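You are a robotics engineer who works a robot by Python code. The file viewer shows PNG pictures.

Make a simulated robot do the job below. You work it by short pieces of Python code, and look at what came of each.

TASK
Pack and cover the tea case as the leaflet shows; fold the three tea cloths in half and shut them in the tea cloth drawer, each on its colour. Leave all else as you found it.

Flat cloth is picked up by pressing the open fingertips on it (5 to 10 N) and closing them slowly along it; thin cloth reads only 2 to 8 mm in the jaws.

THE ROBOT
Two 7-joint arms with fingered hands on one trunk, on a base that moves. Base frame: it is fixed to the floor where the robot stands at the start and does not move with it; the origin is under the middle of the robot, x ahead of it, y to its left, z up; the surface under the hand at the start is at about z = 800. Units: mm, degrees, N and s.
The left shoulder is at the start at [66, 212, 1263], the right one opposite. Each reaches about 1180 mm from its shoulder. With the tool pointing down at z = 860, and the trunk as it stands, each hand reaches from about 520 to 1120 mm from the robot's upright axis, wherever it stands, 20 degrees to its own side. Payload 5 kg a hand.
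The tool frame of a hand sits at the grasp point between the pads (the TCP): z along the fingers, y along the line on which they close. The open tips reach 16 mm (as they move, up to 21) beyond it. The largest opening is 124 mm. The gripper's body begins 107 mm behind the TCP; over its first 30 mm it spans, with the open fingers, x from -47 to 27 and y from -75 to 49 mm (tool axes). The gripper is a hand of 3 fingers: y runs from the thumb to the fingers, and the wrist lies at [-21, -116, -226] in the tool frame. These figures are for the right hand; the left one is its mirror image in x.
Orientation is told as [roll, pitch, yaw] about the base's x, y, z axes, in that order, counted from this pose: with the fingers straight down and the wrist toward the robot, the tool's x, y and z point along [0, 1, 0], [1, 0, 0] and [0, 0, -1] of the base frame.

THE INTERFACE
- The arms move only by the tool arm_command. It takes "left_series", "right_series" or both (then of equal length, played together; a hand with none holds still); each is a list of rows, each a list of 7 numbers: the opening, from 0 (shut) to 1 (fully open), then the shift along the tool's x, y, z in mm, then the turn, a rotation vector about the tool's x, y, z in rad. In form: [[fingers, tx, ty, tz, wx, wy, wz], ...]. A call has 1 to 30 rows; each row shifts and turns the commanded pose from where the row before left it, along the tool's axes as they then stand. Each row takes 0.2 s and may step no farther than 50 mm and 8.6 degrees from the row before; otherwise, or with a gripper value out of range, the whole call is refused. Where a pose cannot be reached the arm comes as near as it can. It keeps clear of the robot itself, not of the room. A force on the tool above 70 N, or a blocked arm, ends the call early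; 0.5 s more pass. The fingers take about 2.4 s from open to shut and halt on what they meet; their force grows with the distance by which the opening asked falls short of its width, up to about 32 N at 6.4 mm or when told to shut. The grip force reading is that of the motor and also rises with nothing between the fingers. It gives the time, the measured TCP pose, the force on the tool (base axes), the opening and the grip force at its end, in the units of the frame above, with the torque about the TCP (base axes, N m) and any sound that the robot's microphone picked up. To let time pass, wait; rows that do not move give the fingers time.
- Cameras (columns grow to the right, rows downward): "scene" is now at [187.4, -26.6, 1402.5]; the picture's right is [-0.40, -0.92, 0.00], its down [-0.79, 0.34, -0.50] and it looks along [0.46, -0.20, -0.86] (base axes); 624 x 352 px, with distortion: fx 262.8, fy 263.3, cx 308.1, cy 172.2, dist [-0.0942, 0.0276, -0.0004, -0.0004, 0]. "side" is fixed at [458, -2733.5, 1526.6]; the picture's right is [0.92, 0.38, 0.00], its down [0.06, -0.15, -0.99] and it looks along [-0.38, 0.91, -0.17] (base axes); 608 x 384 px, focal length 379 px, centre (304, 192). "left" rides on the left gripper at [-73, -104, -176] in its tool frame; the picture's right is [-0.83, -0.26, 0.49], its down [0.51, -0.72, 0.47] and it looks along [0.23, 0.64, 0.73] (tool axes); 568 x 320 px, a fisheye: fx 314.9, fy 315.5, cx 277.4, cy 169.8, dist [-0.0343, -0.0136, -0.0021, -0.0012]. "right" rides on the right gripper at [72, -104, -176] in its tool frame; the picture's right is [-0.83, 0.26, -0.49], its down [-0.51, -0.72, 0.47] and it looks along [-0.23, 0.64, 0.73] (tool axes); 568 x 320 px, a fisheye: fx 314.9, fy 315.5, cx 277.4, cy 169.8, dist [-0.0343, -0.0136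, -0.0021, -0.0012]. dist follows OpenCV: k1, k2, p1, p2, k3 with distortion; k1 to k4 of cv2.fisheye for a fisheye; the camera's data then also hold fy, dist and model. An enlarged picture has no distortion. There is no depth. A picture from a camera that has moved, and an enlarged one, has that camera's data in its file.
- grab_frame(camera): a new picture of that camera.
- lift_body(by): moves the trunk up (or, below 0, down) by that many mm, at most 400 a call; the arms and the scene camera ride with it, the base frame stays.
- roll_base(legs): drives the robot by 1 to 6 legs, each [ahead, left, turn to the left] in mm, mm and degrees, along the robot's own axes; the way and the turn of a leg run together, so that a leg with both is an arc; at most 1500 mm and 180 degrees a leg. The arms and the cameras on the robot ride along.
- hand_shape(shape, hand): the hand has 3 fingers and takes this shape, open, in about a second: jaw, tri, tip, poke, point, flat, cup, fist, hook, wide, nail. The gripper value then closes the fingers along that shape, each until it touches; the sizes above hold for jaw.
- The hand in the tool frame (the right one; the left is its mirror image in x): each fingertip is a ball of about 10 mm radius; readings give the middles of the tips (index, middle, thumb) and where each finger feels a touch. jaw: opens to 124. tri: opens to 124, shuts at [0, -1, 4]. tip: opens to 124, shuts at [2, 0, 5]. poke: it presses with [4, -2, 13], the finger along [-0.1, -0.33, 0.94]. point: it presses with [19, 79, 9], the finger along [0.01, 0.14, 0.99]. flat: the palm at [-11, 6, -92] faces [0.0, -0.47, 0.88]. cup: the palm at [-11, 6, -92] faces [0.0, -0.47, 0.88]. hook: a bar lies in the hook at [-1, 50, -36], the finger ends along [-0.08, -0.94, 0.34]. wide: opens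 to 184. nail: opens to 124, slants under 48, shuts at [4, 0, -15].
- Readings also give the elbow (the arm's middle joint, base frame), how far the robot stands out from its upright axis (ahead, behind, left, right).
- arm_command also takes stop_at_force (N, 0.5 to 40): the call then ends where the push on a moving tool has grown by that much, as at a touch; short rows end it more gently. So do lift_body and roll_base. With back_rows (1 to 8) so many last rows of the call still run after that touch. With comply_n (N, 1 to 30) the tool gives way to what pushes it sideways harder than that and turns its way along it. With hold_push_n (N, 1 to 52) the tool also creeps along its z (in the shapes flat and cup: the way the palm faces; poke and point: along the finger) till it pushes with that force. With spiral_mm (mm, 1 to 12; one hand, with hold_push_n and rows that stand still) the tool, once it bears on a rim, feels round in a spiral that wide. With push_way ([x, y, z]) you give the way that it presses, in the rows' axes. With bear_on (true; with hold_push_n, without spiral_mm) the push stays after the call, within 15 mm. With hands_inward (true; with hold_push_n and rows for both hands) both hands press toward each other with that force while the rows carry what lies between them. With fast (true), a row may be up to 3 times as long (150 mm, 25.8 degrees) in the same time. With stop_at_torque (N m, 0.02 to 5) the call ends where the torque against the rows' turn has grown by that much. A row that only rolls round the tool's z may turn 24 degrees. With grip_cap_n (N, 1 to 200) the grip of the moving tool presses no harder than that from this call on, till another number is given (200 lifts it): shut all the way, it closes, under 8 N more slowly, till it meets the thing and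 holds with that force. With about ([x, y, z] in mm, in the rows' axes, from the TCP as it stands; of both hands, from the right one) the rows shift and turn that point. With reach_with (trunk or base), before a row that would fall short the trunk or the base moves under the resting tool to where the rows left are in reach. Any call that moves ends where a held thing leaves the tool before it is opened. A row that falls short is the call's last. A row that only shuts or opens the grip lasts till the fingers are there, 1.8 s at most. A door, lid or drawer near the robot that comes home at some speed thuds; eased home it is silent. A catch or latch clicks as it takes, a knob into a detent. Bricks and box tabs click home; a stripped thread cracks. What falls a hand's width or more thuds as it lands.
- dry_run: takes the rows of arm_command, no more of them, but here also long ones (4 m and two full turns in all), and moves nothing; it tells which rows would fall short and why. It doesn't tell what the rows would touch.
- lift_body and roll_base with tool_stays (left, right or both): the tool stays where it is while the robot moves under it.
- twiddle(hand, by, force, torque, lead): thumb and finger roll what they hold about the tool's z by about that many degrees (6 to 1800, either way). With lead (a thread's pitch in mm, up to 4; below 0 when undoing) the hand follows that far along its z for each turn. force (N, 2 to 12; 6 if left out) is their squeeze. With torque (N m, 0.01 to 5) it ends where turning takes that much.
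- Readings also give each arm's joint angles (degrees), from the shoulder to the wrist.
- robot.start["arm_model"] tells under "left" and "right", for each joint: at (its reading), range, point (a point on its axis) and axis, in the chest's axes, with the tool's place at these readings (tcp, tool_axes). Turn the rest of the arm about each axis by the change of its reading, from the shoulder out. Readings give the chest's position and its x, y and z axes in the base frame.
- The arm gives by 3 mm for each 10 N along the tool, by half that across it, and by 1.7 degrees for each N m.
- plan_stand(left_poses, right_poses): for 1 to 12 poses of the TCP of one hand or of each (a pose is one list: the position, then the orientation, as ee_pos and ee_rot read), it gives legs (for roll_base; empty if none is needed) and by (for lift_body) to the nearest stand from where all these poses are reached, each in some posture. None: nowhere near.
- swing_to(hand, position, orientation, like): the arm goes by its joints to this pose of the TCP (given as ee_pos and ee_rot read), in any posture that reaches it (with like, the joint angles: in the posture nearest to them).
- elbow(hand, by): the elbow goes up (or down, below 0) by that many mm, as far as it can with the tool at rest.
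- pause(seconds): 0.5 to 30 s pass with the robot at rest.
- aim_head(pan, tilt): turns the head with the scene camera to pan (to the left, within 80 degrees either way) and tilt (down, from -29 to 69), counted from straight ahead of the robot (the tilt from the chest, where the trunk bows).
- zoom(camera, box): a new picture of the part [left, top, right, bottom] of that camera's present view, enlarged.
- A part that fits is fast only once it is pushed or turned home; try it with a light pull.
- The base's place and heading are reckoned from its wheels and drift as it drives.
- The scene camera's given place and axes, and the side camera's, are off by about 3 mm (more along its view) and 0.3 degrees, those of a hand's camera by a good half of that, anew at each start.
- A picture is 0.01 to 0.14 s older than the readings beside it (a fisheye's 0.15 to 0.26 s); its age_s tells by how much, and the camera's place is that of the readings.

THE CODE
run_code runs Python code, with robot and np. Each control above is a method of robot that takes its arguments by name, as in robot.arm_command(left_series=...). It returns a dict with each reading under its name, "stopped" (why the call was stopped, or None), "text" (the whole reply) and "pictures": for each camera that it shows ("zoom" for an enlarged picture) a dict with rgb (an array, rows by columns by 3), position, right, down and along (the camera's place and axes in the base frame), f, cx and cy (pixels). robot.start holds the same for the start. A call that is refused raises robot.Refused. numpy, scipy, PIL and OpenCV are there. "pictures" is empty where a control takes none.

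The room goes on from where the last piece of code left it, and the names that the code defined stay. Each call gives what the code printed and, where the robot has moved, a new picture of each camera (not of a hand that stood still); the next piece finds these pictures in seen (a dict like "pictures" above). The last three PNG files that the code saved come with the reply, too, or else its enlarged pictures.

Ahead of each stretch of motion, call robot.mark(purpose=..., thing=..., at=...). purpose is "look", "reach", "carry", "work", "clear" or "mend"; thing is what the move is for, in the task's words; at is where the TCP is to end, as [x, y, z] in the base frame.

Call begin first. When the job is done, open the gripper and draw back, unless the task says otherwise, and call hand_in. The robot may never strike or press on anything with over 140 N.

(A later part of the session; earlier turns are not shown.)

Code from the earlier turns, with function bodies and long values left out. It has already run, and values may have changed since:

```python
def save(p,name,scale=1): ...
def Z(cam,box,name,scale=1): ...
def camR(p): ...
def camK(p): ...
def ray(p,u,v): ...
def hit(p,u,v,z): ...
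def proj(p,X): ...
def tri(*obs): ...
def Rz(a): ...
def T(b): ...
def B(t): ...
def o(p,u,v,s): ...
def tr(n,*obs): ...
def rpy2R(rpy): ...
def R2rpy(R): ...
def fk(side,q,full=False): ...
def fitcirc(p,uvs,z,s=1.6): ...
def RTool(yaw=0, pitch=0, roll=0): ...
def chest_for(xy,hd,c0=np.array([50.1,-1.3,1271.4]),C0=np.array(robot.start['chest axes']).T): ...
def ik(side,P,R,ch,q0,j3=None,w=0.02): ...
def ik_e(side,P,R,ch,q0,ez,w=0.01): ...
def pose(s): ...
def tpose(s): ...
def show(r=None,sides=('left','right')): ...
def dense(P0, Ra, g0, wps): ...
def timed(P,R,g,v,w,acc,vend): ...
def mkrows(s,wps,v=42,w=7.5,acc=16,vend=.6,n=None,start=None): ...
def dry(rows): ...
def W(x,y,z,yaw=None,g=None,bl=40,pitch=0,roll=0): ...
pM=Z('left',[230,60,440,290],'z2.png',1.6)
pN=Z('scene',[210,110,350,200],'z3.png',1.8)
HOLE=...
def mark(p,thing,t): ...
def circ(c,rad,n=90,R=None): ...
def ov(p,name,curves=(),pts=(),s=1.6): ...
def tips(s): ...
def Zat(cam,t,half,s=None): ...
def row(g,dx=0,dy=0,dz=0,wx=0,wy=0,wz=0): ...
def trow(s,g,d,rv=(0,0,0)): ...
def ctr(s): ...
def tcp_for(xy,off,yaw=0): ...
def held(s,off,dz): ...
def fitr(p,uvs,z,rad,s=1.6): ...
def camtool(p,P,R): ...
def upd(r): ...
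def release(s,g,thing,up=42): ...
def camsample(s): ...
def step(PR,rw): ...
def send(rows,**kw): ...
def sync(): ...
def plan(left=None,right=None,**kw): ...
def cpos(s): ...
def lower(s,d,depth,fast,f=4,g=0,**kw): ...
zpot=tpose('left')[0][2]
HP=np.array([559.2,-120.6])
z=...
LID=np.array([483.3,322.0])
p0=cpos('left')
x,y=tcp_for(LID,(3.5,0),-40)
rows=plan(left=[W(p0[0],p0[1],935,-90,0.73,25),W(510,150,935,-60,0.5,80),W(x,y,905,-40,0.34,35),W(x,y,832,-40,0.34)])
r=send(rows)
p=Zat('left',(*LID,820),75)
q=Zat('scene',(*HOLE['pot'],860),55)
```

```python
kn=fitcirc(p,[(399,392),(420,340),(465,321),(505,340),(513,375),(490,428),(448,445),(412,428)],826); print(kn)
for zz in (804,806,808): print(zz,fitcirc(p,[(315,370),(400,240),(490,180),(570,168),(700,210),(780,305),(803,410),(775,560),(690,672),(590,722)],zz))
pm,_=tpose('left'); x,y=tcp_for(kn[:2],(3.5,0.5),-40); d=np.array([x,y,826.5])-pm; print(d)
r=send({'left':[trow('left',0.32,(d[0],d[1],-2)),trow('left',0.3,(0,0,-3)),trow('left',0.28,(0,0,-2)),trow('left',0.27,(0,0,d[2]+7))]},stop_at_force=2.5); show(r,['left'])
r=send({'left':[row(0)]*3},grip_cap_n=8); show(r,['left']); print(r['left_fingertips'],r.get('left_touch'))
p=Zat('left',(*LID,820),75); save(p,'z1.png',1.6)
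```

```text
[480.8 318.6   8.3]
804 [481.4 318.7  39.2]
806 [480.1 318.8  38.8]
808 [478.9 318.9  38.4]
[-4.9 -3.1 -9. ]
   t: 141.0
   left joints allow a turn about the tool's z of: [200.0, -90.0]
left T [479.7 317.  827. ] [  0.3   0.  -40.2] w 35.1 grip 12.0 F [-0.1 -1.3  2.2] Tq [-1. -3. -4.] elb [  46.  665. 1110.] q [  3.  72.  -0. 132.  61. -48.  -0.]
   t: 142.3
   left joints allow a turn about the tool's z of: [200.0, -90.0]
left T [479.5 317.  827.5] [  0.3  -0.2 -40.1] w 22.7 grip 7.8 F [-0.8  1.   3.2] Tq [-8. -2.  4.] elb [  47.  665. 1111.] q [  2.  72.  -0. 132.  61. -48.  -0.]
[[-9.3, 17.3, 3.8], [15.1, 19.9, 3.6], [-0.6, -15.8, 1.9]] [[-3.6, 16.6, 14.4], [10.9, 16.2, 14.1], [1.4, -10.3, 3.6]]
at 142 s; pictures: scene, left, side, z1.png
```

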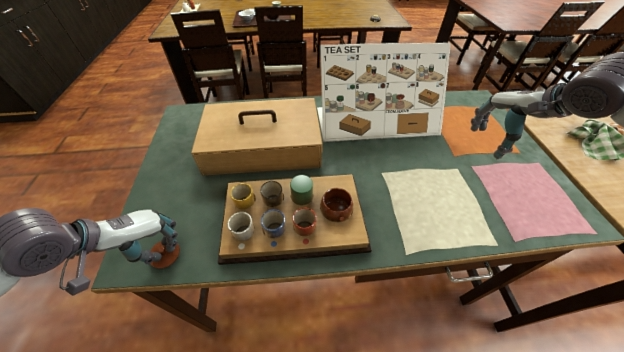

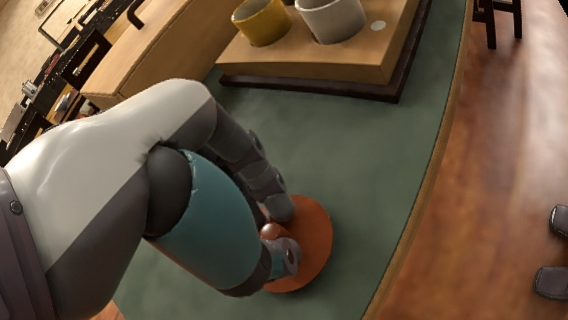

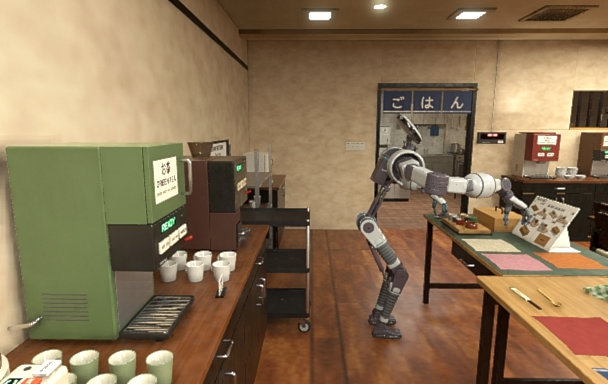

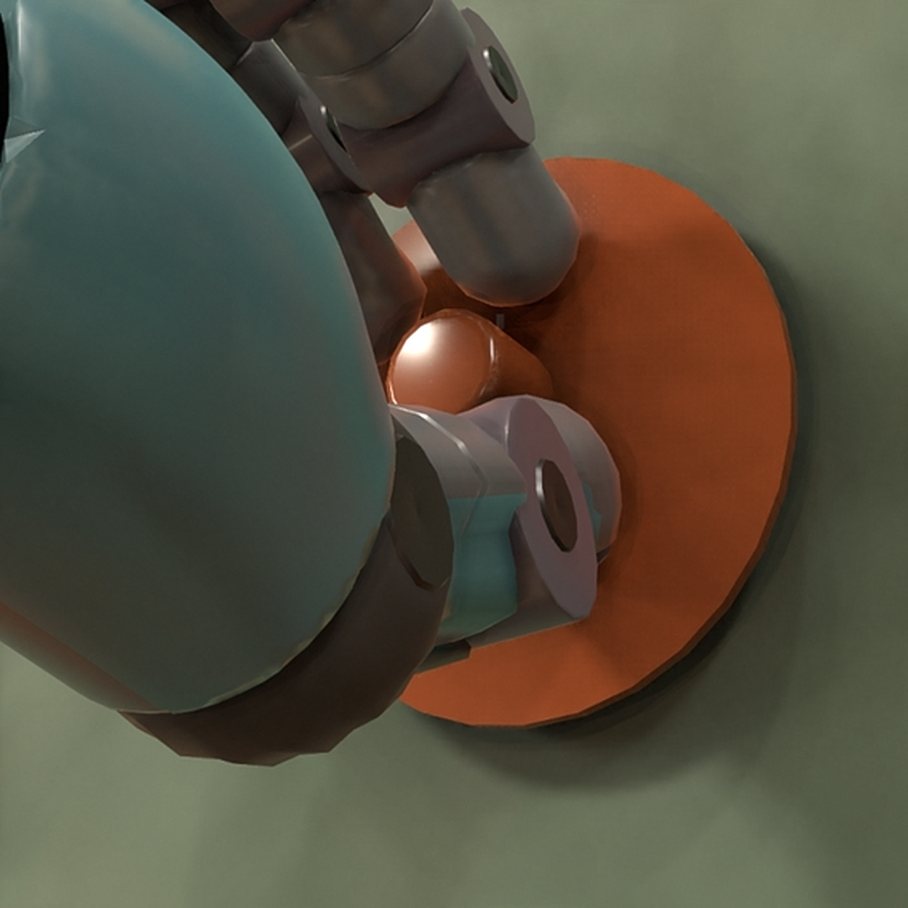

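```python
r=send({'left':[trow('left',0,(0,0,1.8)),row(0),row(0),row(0)]},grip_cap_n=10); show(r,['left']); print(r['left_fingertips'],r.get('left_touch'))
p=Zat('left',(*LID,820),75); save(p,'z1.png',1.6)
```

```text
t: 143.6
   left joints allow a turn about the tool's z of: [200.0, -90.0]
left T [477.7 316.8 828.9] [  0.3  -0.1 -40. ] w 16.2 grip 4.8 F [ 0.3 -0.1  1.5] Tq [-4. -4.  1.] elb [  48.  665. 1111.] q [  2.  72.   0. 132.  61. -48.   0.]
[[-7.8, 16.6, 3.3], [14.8, 17.7, 3.8], [-0.3, -14.6, 2.7]] [[-1.8, 17.7, 15.1], [10.0, 14.1, 15.4], None]
at 144 s; pictures: scene, left, side, z1.png
```

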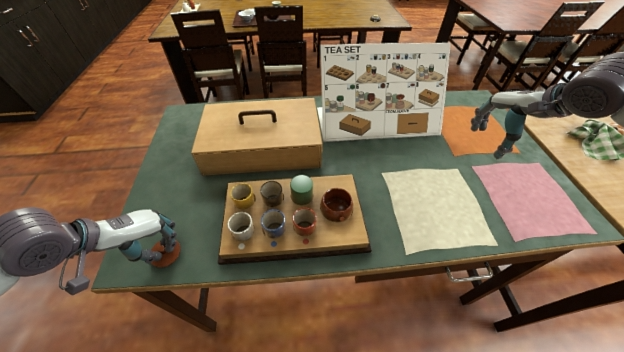

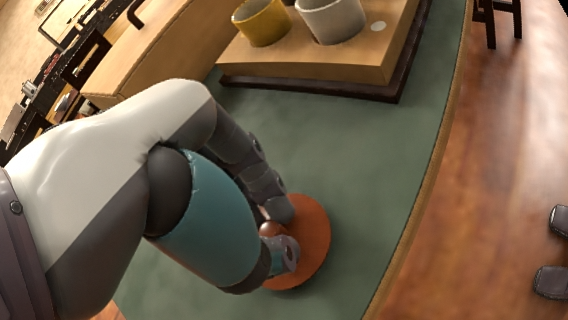

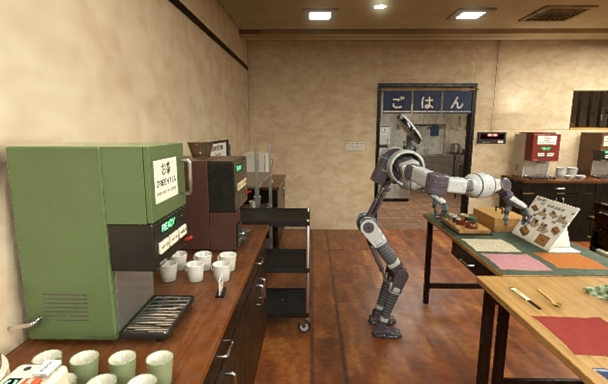

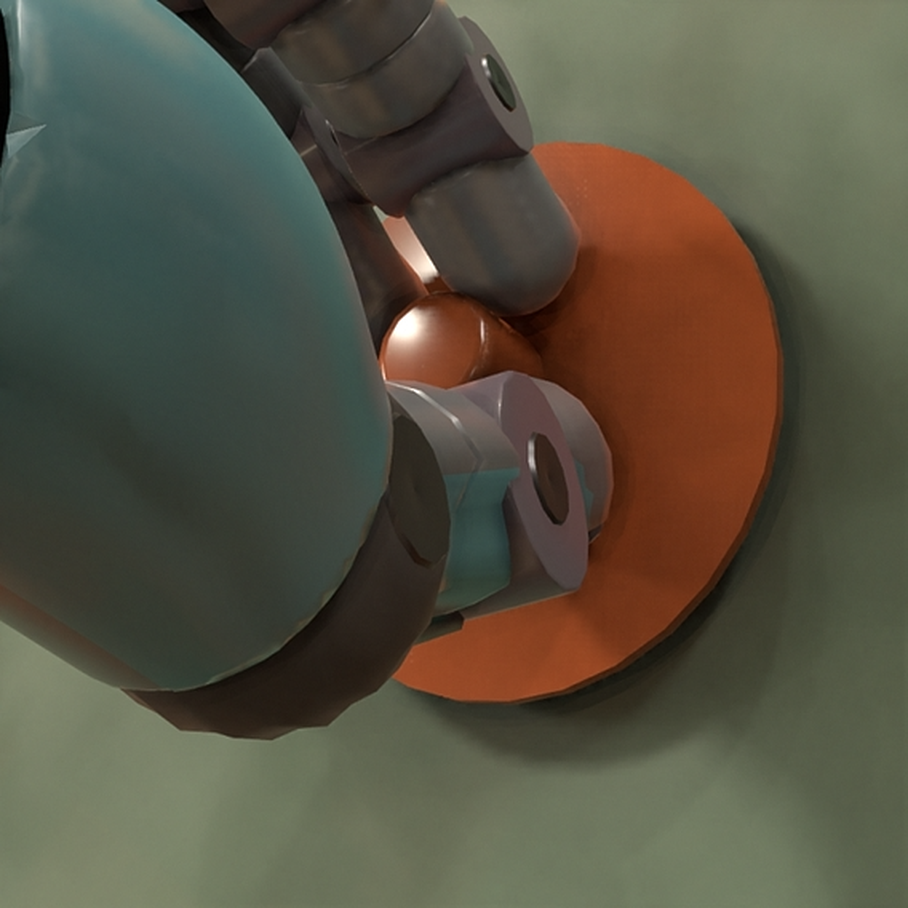

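```python
r=send({'left':[row(0)]*4},grip_cap_n=10); show(r,['left']); print(r['left_fingertips'],r.get('left_touch'))
p=Zat('left',(*LID,820),75); save(p,'z1.png',1.6)
q=Zat('side',(*LID,830),18); save(q,'z2.png',1.6)
```

```text
t: 145.0
   left joints allow a turn about the tool's z of: [200.0, -90.0]
left T [477.8 316.8 829.1] [  0.3   0.  -40.3] w 12.7 grip 9.7 F [-0.  -0.9  2.6] Tq [-5. -4. -4.] elb [  48.  665. 1111.] q [  2.  72.   0. 132.  61. -48.   0.]
[[-8.0, 13.5, 3.5], [15.2, 15.6, 4.5], [-0.7, -12.9, 3.0]] [[-1.5, 10.0, 7.9], [10.2, 10.8, 11.3], [2.2, -5.3, 1.8]]
at 145 s; pictures: scene, left, side, z1.png, z2.png
```

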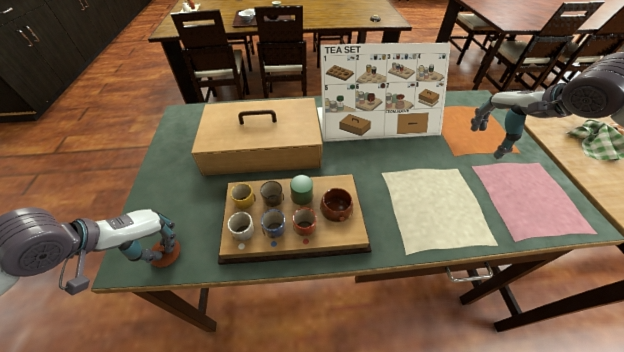

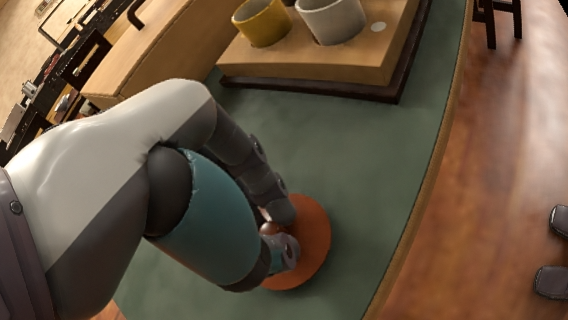

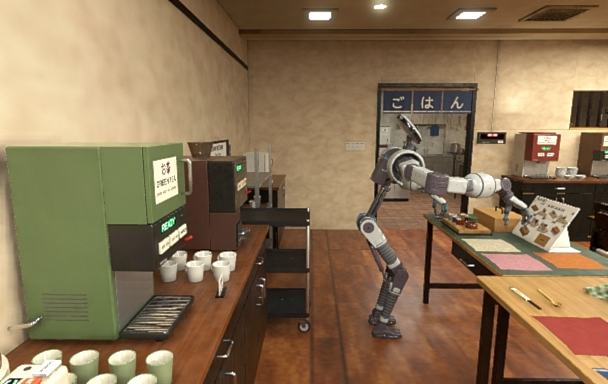

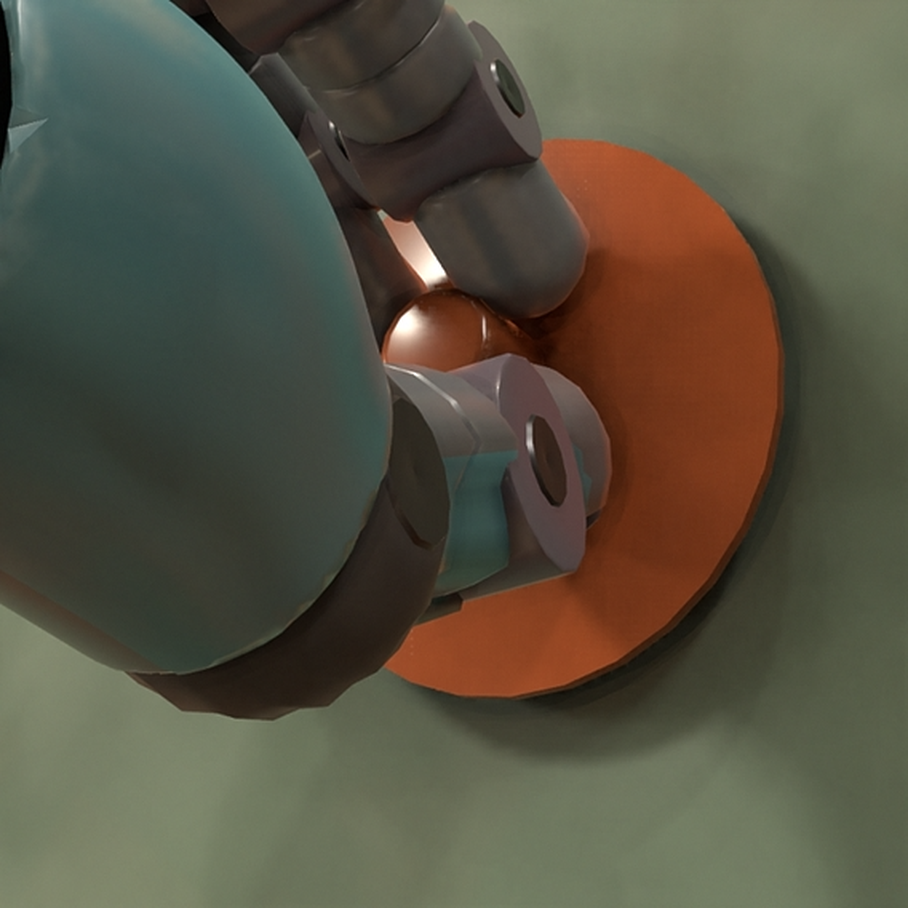

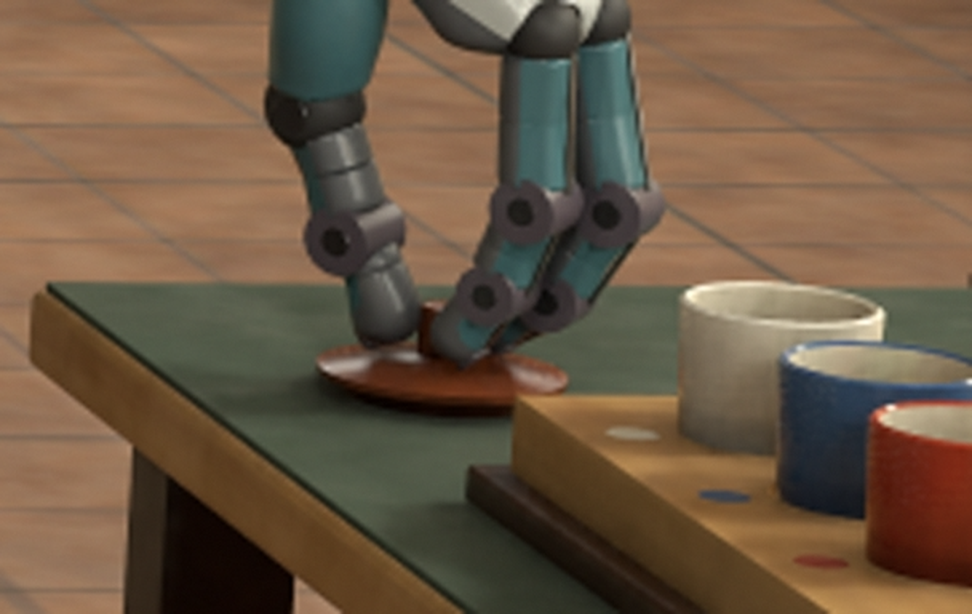

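```python
sync()
zl=tpose('left')[0][2]
p0=cpos('left'); PC=np.array([558.3,-120.0]); x,y=tcp_for(PC,(4.2,2.0),-40)
rows=plan(left=[W(p0[0],p0[1],938,-40,0,45),W(x,y,940,-40,0,22),W(x,y,910,-40,0)],acc=12)
dry(rows)
mark('carry','teapot lid',(x,y,896))
r=send(rows); show(r,['left']); camsample('left'); print(r['left_fingertips'],r.get('left_touch'))
z=tpose('left')[0][2]
p=Zat('left',(*PC,880),90)
ov(p,'z1.png',[circ((*PC,z-zl+806),38.8),circ((*PC,872.5),36.2)],tips('left'))
q=Zat('scene',(*HOLE['pot'],880),45)
ov(q,'z2.png',[circ((*HOLE['pot'],z-zl+806),38.8),circ((*HOLE['pot'],872.5),36.2)])
q2=Zat('side',(*PC,880),18); save(q2,'z3.png',1.6)
```

```text
{'left': 17} every row is in reach
left fingertips at the last pose, as now bent (base frame): [[572.0, 75.0, 904.0], [582.0, 95.0, 904.0], [549.0, 90.0, 905.0]]
   t: 149.3
   left joints allow a turn about the tool's z of: [220.0, -40.0]
left T [ 554.6 -122.2  907. ] [  0.   0. -40.] w 9.7 grip 9.7 F [-0.1  0.3 -0.6] Tq [-1.  1. -1.] elb [365. 326. 904.] q [ 62.  18. -53. 124.  28. -93.  29.]
[[-9.3, 11.6, 4.2], [15.7, 15.5, 3.9], [-0.9, -12.3, 3.1]] [[-1.6, 7.4, 3.9], [10.8, 11.0, 4.6], [1.3, -3.6, 2.4]]
at 149 s; pictures: scene, left, side, z1.png, z2.png, z3.png
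```

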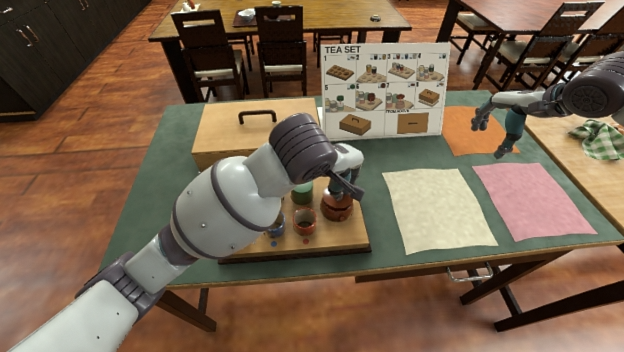

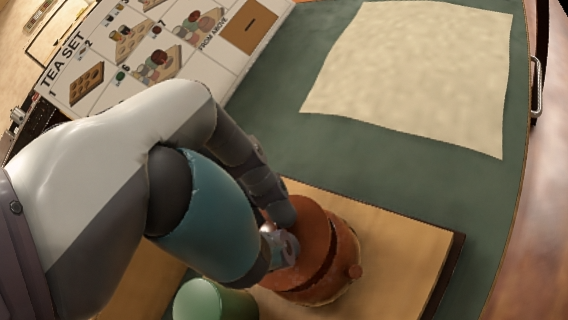

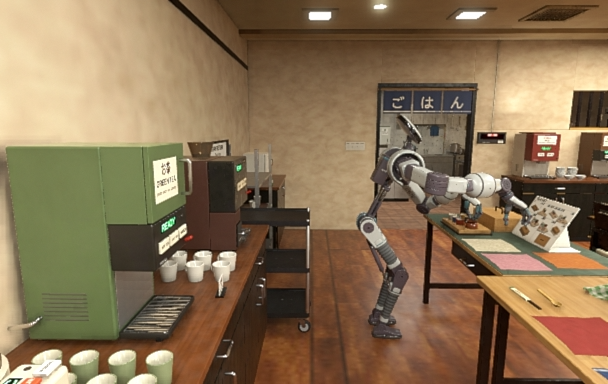

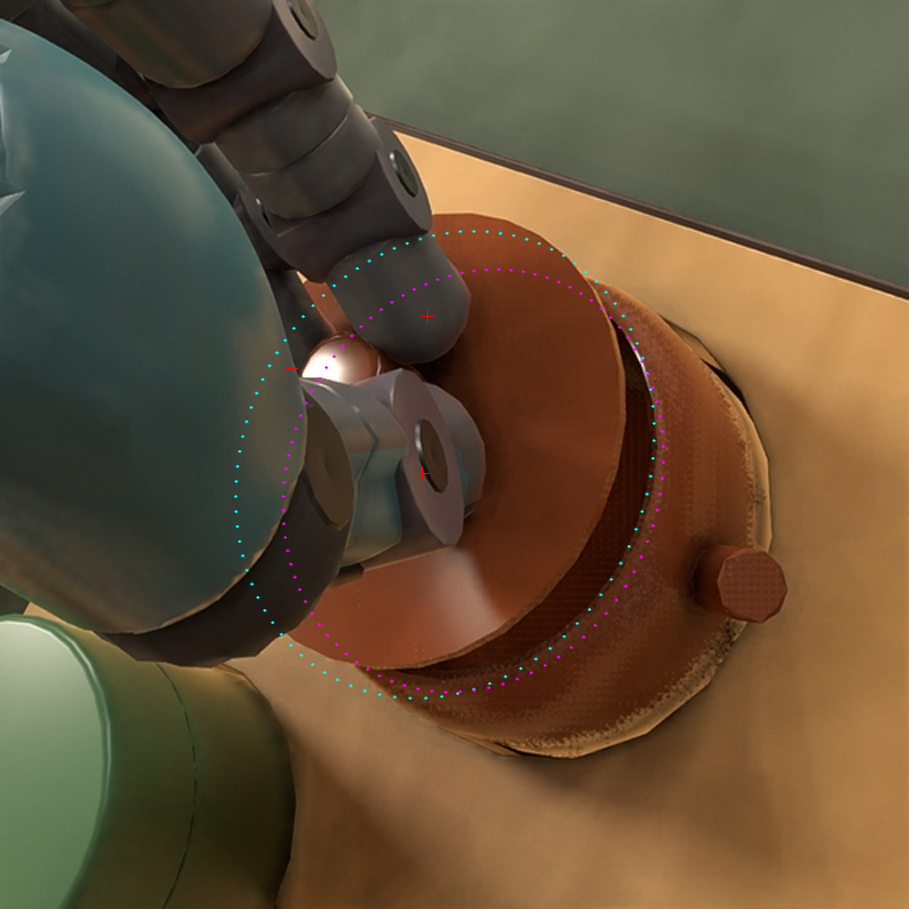

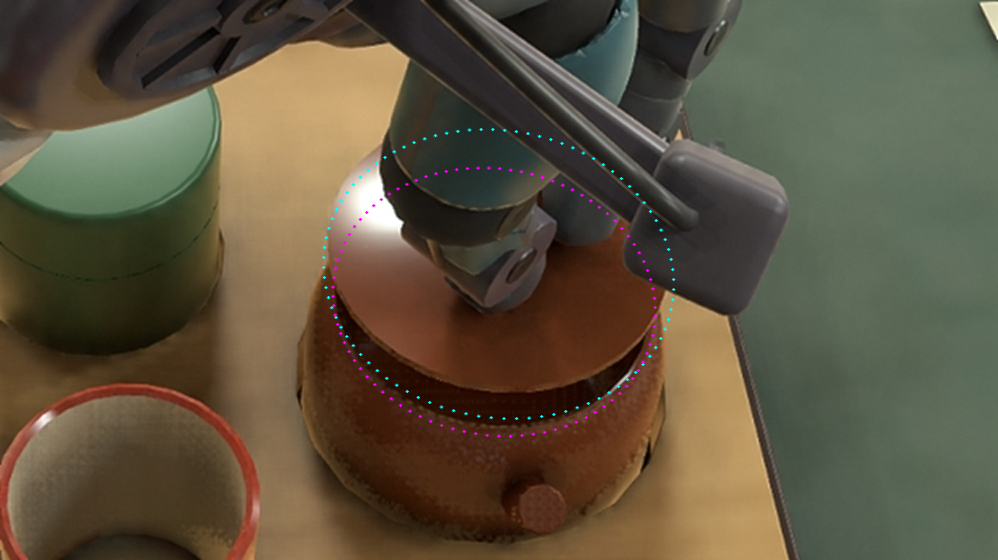

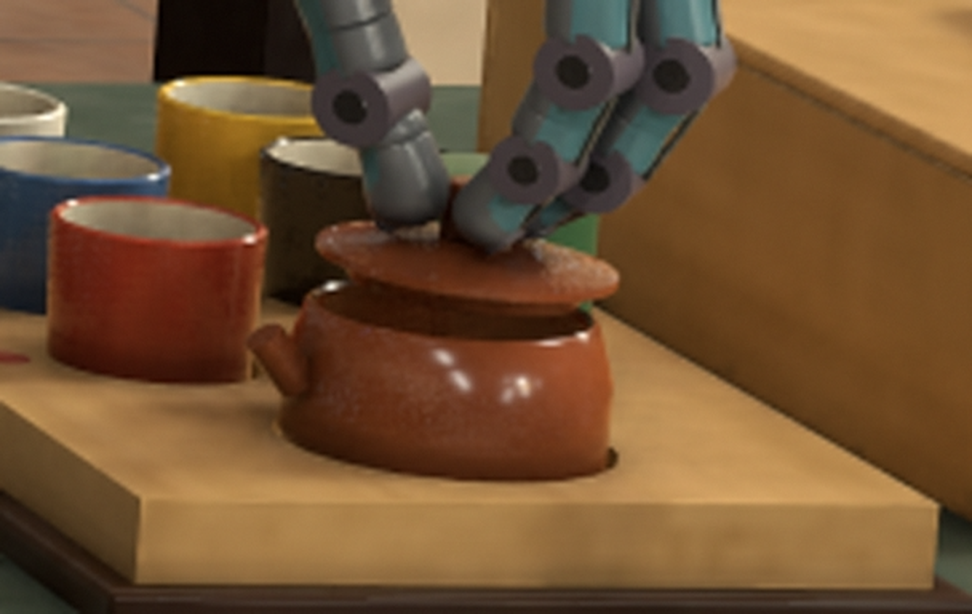

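```python
print(fitcirc(p,[(440,213),(510,222),(575,265),(612,330),(625,420),(605,520),(545,600),(465,652),(380,668),(300,642)],z-zl+807.5),fitcirc(p,[(612,310),(650,375),(662,460),(640,560),(585,635),(500,683),(430,688)],872.5))
rows=[trow('left',0,(-3.2,0.3,-1))]+[trow('left',0,(0,0,-1.5))]*12
r=send({'left':rows},stop_at_force=2.5); show(r,['left'])
q2=Zat('side',(*PC,880),18); save(q2,'z3.png',1.6)
q=Zat('scene',(*HOLE['pot'],880),45); save(q,'z2.png',1.6)
```

```text
[ 563.1 -121.7   38.5] [ 558.9 -120.5   36.7]
STOPPED stopped in row 12 (left hand): the force on the tool changed by as much as was asked; the commanded pose now lies on the row's line, as far along as the tool got
   t: 152.2
   left joints allow a turn about the tool's z of: [220.0, -40.0]
   stopped in row 12 (left hand): the force on the tool changed by as much as was asked; the commanded pose now lies on the row's line, as far along as the tool got
left T [ 552.1 -121.2  895. ] [  0.   0. -40.] w 9.8 grip 10.3 F [-1.5  0.7  0.7] Tq [-2. -3. -1.] elb [356. 331. 897.] q [ 60.  18. -53. 124.  27. -92.  29.]
at 152 s; pictures: scene, left, side, z3.png, z2.png
```

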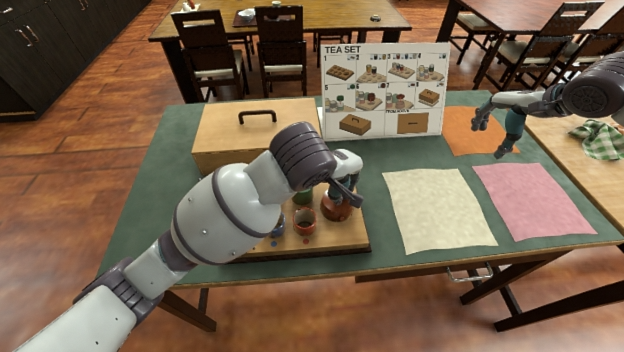

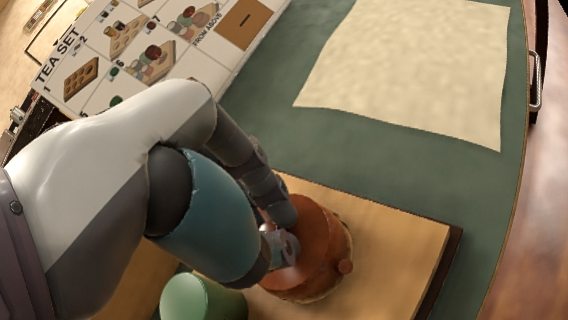

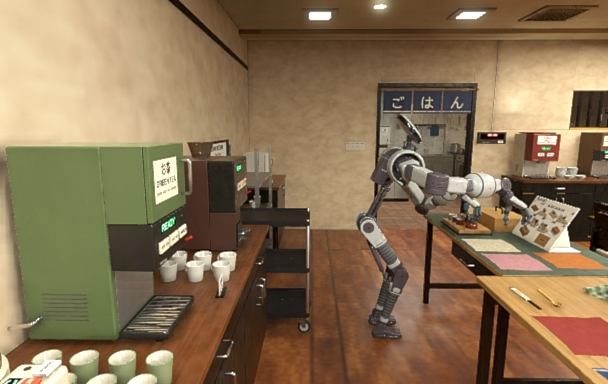

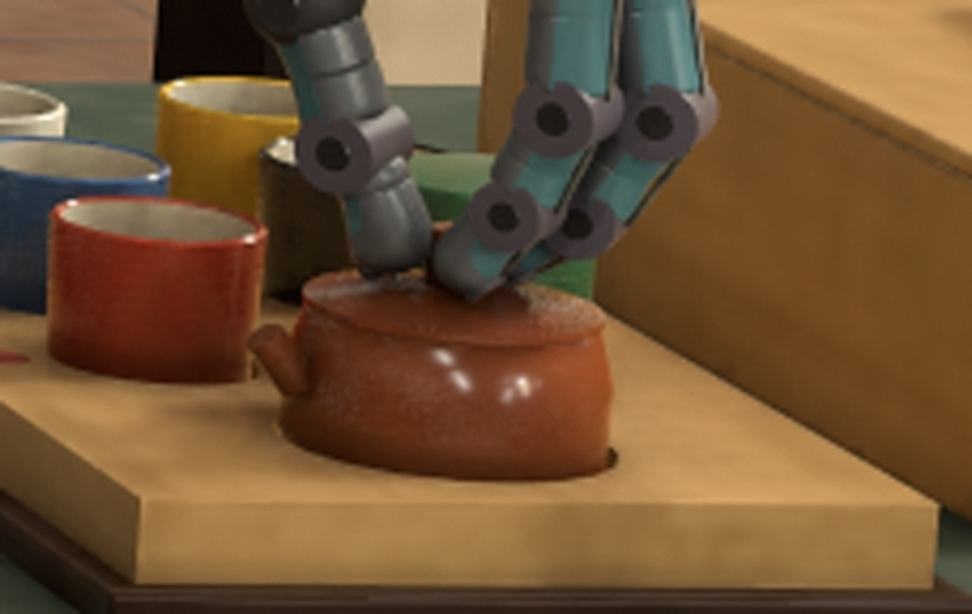

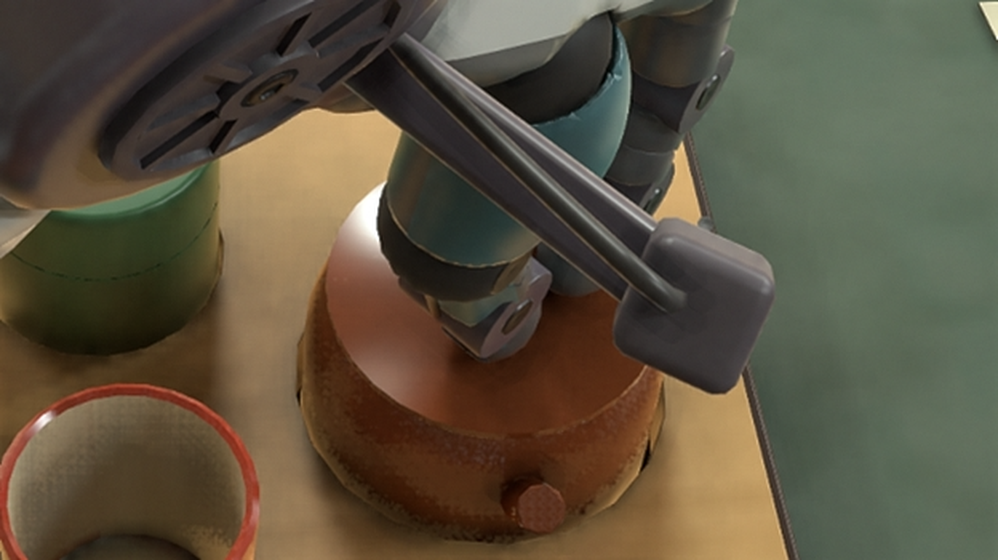

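```python
o_,d_=ray(*o(pN,580,171,1.8)); oT,dT=T(o_),T(d_); print('bar',oT+dT*(842.3-oT[0])/dT[0])
o_,d_=ray(*o(pM,553,606,1.6)); oT,dT=T(o_),T(d_); print('bar',oT+dT*(842.3-oT[0])/dT[0])
mark('clear','teapot lid',(552,-121,940))
r=send({'left':[trow('left',0.15,(0,0,0.8)),row(0.28)]}); print(r.get('left_touch'))
p0=cpos('left')
rows=plan(left=[W(p0[0],p0[1],965,-40,0.3,35),W(842,78,1010,-0.5,0.4,35),W(842,78,958,-0.5,0.4)])
dry(rows)
mark('reach','cover handle',(842,78,940))
r=send(rows); show(r,['left']); camsample('left')
pT=Z('scene',[210,168,380,270],'z1.png',1.8)
p=Zat('left',(842,70,920),130); ov(p,'z2.png',[[B((842,yy,938)) for yy in range(40,122,3)],circ((842,30.6,902),7),circ((842,130.8,902),7)],tips('left'))
```

```text
bar [842.3  84.4 938.9]
bar [842.3  82.7 937.7]
None
{'left': 14} every row is in reach
left fingertips at the last pose, as now bent (base frame): [[785.0, 377.0, 952.0], [777.0, 400.0, 952.0], [731.0, 366.0, 953.0]]
   t: 157.3
   left joints allow a turn about the tool's z of: [200.0, -50.0]
left T [842.1  76.9 956.5] [ 0.   0.2 -0.4] w 47.8 grip 0.1 F [ 0.9 -1.1  0.7] Tq [0. 0. 0.] elb [427. 356. 982.] q [ 73.  21. -37.  95.  23. -92.  37.]
at 157 s; pictures: scene, left, side, z1.png, z2.png
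```

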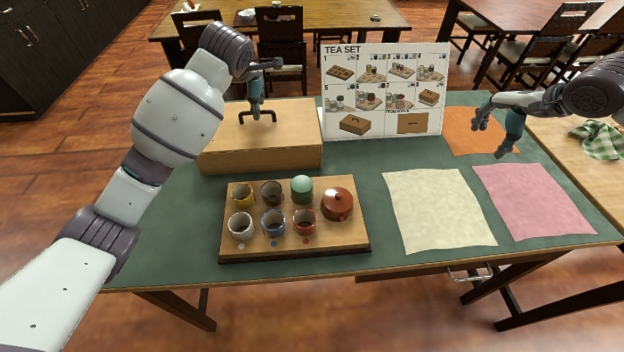

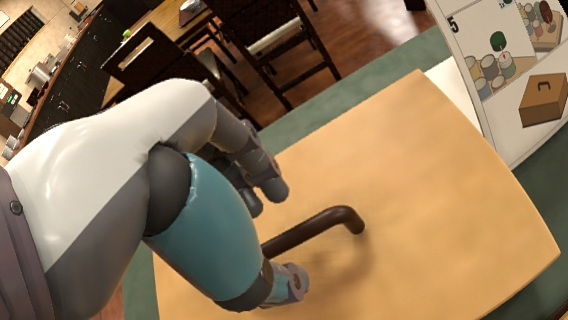

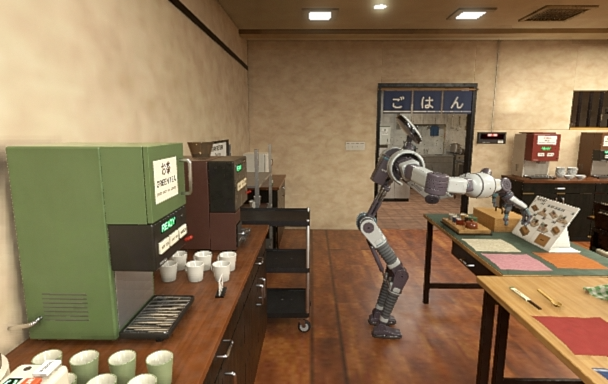

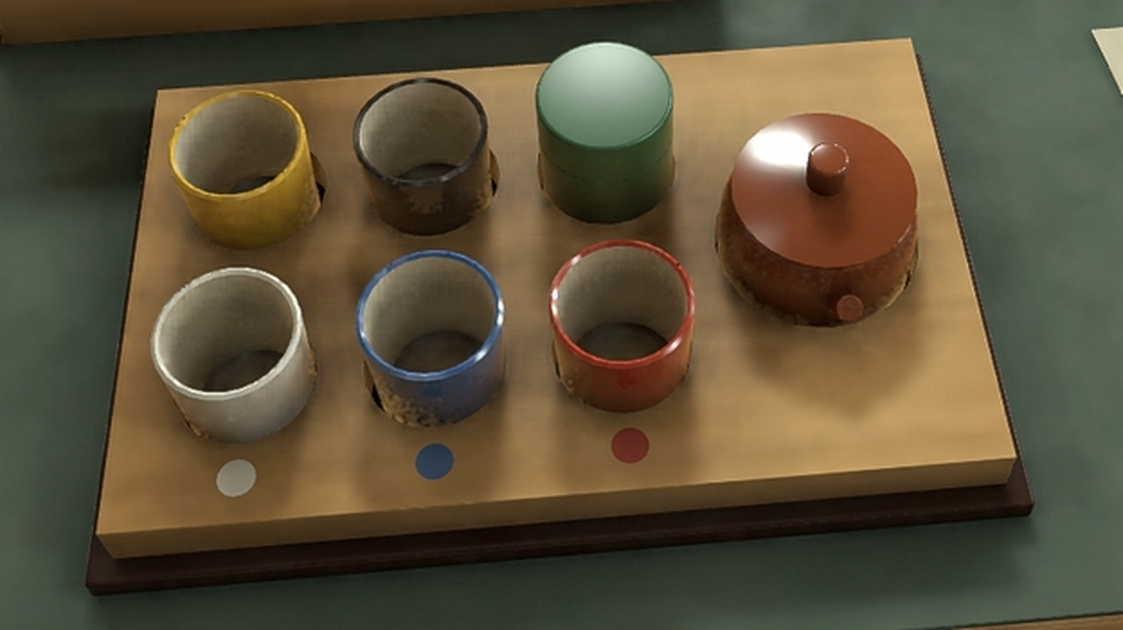

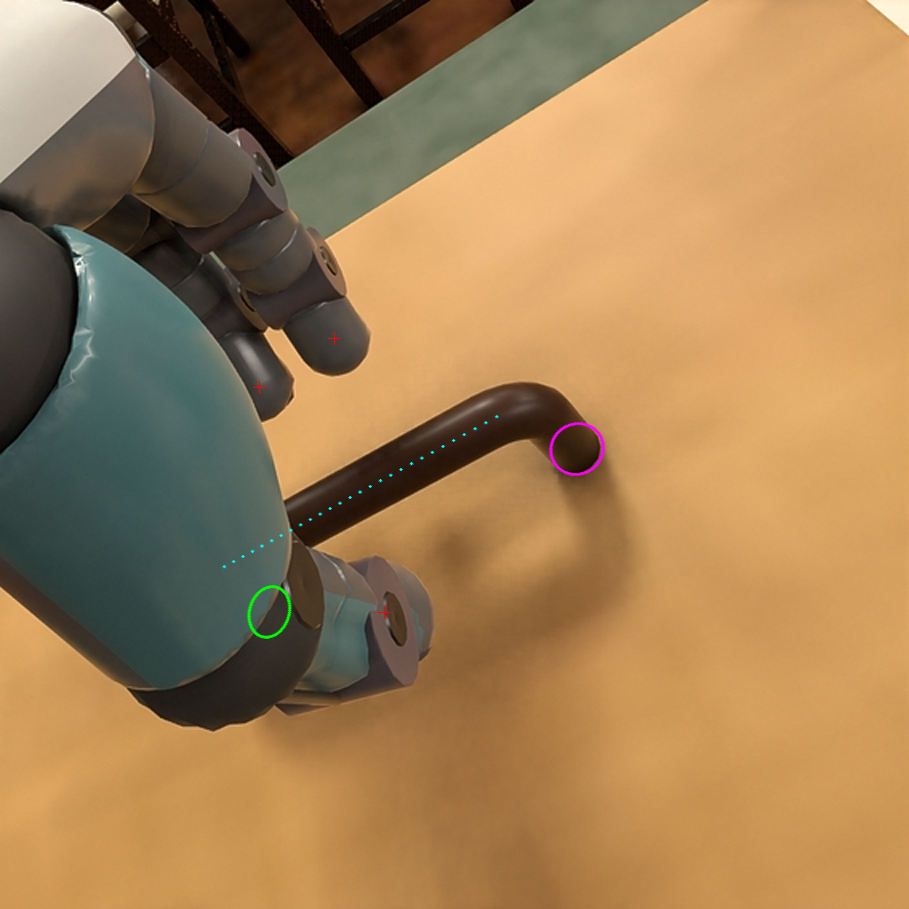

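```python
r=send({'left':[trow('left',0.36,(0,2,-7)),trow('left',0.32,(0,0,-6)),trow('left',0.28,(0,0,-3.5)),row(0),row(0)]},grip_cap_n=200); show(r,['left']); print(r['left_fingertips'],r.get('left_touch'))
pV=Z('left',[380,40,568,320],'z1.png',1.6)
pN=Z('scene',[190,90,335,180],'z2.png',1.8)
```

```text
t: 159.7
   left joints allow a turn about the tool's z of: [200.0, -50.0]
left T [842.9  79.4 940.7] [-0.   0.1 -0.5] w 9.0 grip 31.7 F [0.8 0.2 0.4] Tq [-2. -6.  2.] elb [420. 360. 974.] q [ 72.  21. -38.  95.  23. -90.  37.]
[[-7.9, 13.8, 4.8], [16.2, 14.3, 5.0], [0.5, -13.7, 3.5]] [[-7.9, 7.8, 5.0], [16.1, 6.8, 5.3], [0.9, -6.5, 4.2]]
at 160 s; pictures: scene, left, side, z1.png, z2.png
```

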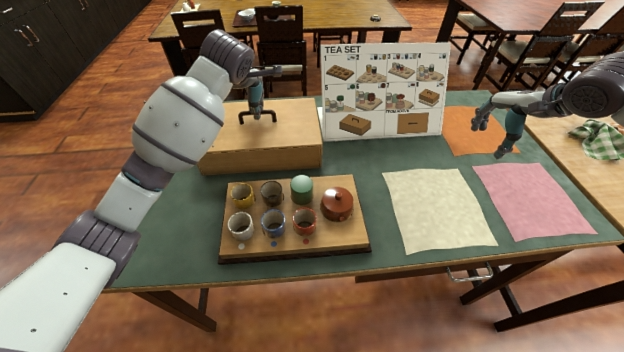

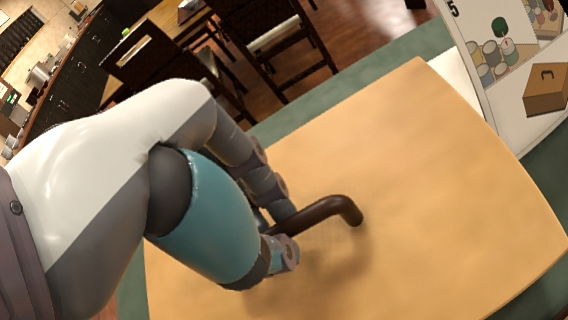

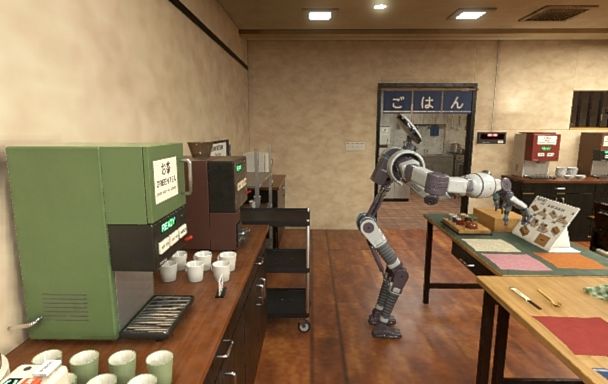

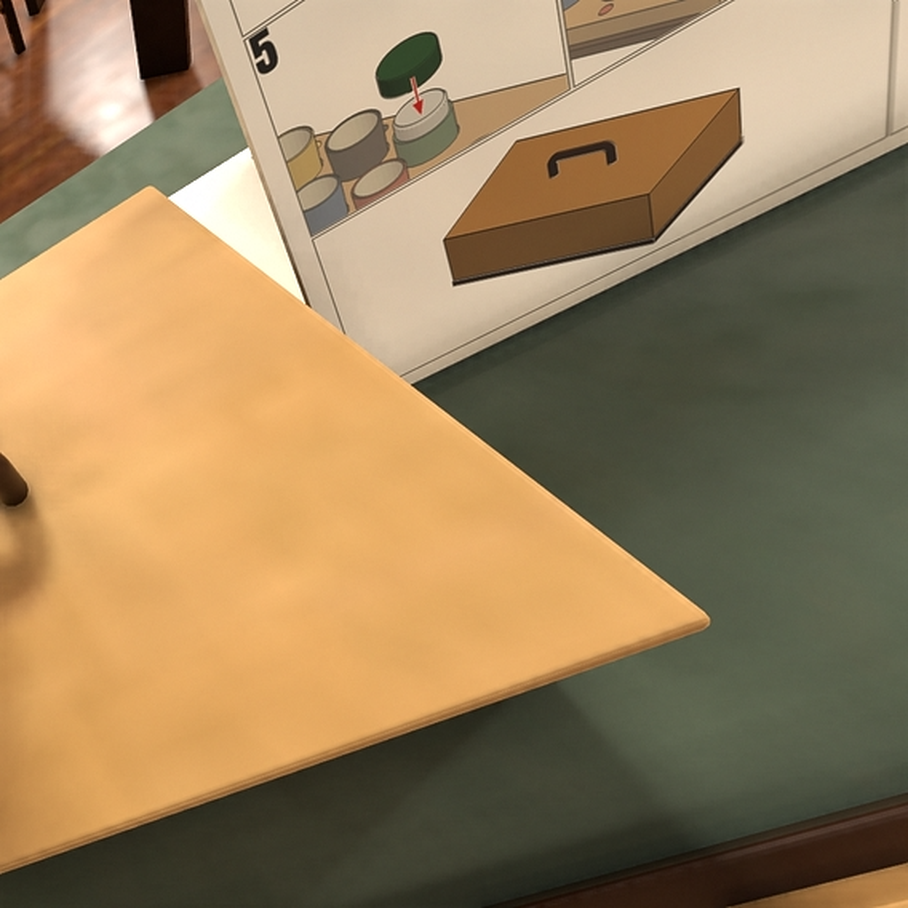

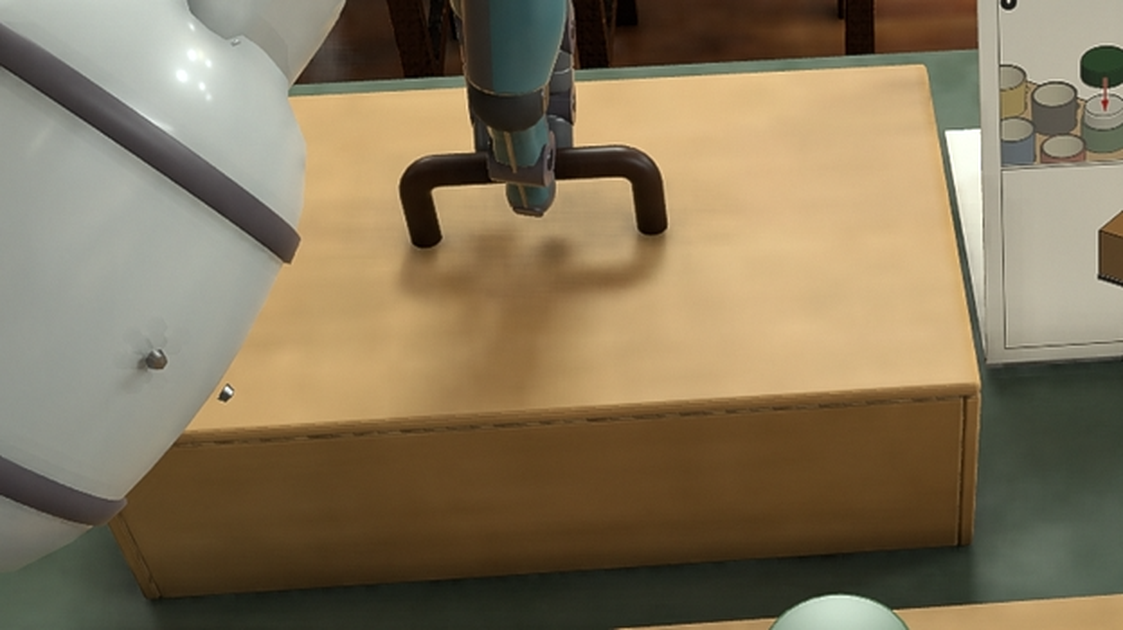

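```python
cFL=T(hit(*o(pN,148,599,1.8),800)); cFR=T(hit(*o(pN,973,544,1.8),800)); print(cFL,cFR,np.linalg.norm(cFL-cFR),np.degrees(np.arctan2(-(cFL-cFR)[0],(cFL-cFR)[1])))
print('top',T(hit(*o(pN,981,384,1.8),902)),T(hit(*o(pN,927,64,1.8),902)))
print('left cam',T(hit(*o(pV,711,621,1.6),902)),T(hit(*o(pV,151,184,1.6),902)),T(hit(*o(pV,0,866,1.6),902)))
tFL=T(hit(*o(pT,89,595,1.8),800)); tFR=T(hit(*o(pT,1032,515,1.8),800)); print(tFL,tFR,np.linalg.norm(tFL-tFR),np.degrees(np.arctan2(-(tFL-tFR)[0],(tFL-tFR)[1])))
TC={n:T(hit(*o(pT,u,v,1.8),838)) for n,(u,v) in dict(BL=(157,90),BR=(911,38),FR=(1015,458),FL=(97,534)).items()}; print(TC,np.mean(list(TC.values()),0))
```

```text
[733.3 265.4 800. ] [ 729.6 -101.3  800. ] 366.67669058398116 -0.575684577470754
top [ 727.7 -100.4  902. ] [ 952.5 -103.8  902. ]
left cam [ 729.  -100.7  902. ] [ 955.2 -103.3  902. ] [730.8  89.9 902. ]
[448.8 183.8 800. ] [ 444.7 -188.9  800. ] 372.7363565239403 -0.6388043243078021
{'BL': array([666.7, 170.1, 838. ]), 'BR': array([ 663.4, -180.1,  838. ]), 'FR': array([ 452.7, -177. ,  838. ]), 'FL': array([456.6, 171.8, 838. ])} [559.8  -3.8 838. ]
at 160 s; pictures: none, as the robot has not moved
```

```python
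sync(); p0,e0=tpose('left'); print(p0,e0)
zc0=p0[2]; x,y=p0[0]-282.9,p0[1]-84.7
rows=plan(left=[W(p0[0],p0[1],1058,-0.5,0,25),W(700,65,1058,-0.5,0,60),W(x,y,1058,-0.5,0,10),W(x,y,992,-0.5,0)],v=32,acc=8)
dry(rows)
mark('carry','cover',(x,y,953))
r=send(rows); show(r,['left']); print(r['left_fingertips'],r.get('left_touch'))
def box(cx,cy,a,b,z,yaw=-0.6):
    t=np.linspace(-1,1,40); e=np.concatenate([np.stack([t*a,0*t+b],1),np.stack([t*a,0*t-b],1),np.stack([0*t+a,t*b],1),np.stack([0*t-a,t*b],1)])
    e=e@Rz(np.radians(yaw))[:2,:2].T+[cx,cy]; return B(np.c_[e,np.full(len(e),z)])
z=tpose('left')[0][2]
pT=Z('scene',[205,155,385,275],'z1.png',1.8)
ov(pT,'z1.png',[box(559.8,-3.8,112.5,183.3,z-zc0+800),box(559.8,-3.8,112.5,183.3,z-zc0+902),box(559.8,-3.8,105.2,175,838)],s=1.8)
q2=Zat('side',(560,-187,880),32); save(q2,'z3.png',1.8)
```

```text
[842.9  79.4 940.7] [-0.   0.1 -0.5]
{'left': 19} every row is in reach
left fingertips at the last pose, as now bent (base frame): [[539.0, 194.0, 987.0], [531.0, 216.0, 987.0], [510.0, 191.0, 989.0]]
STOPPED stopped in row 17 (left hand): the held thing left the tool; the commanded pose is now the measured one
   t: 163.4
   left joints allow a turn about the tool's z of: [260.0, -70.0]
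   stopped in row 17 (left hand): the held thing left the tool; the commanded pose is now the measured one
left T [ 561.4   -4.9 1045.7] [ 0.3 -0.4 -0.5] w 0.0 grip 21.7 F [-0.7 -0.4 -0.4] Tq [-3.  0. -3.] elb [ 468.  430. 1111.] q [  92.   32.  -66.  135.   43. -112.   82.]
[[-8.6, 8.1, 5.9], [15.1, 7.1, 5.0], [-0.7, -8.7, 3.2]] None
at 163 s; pictures: scene, left, side, z1.png, z3.png
```

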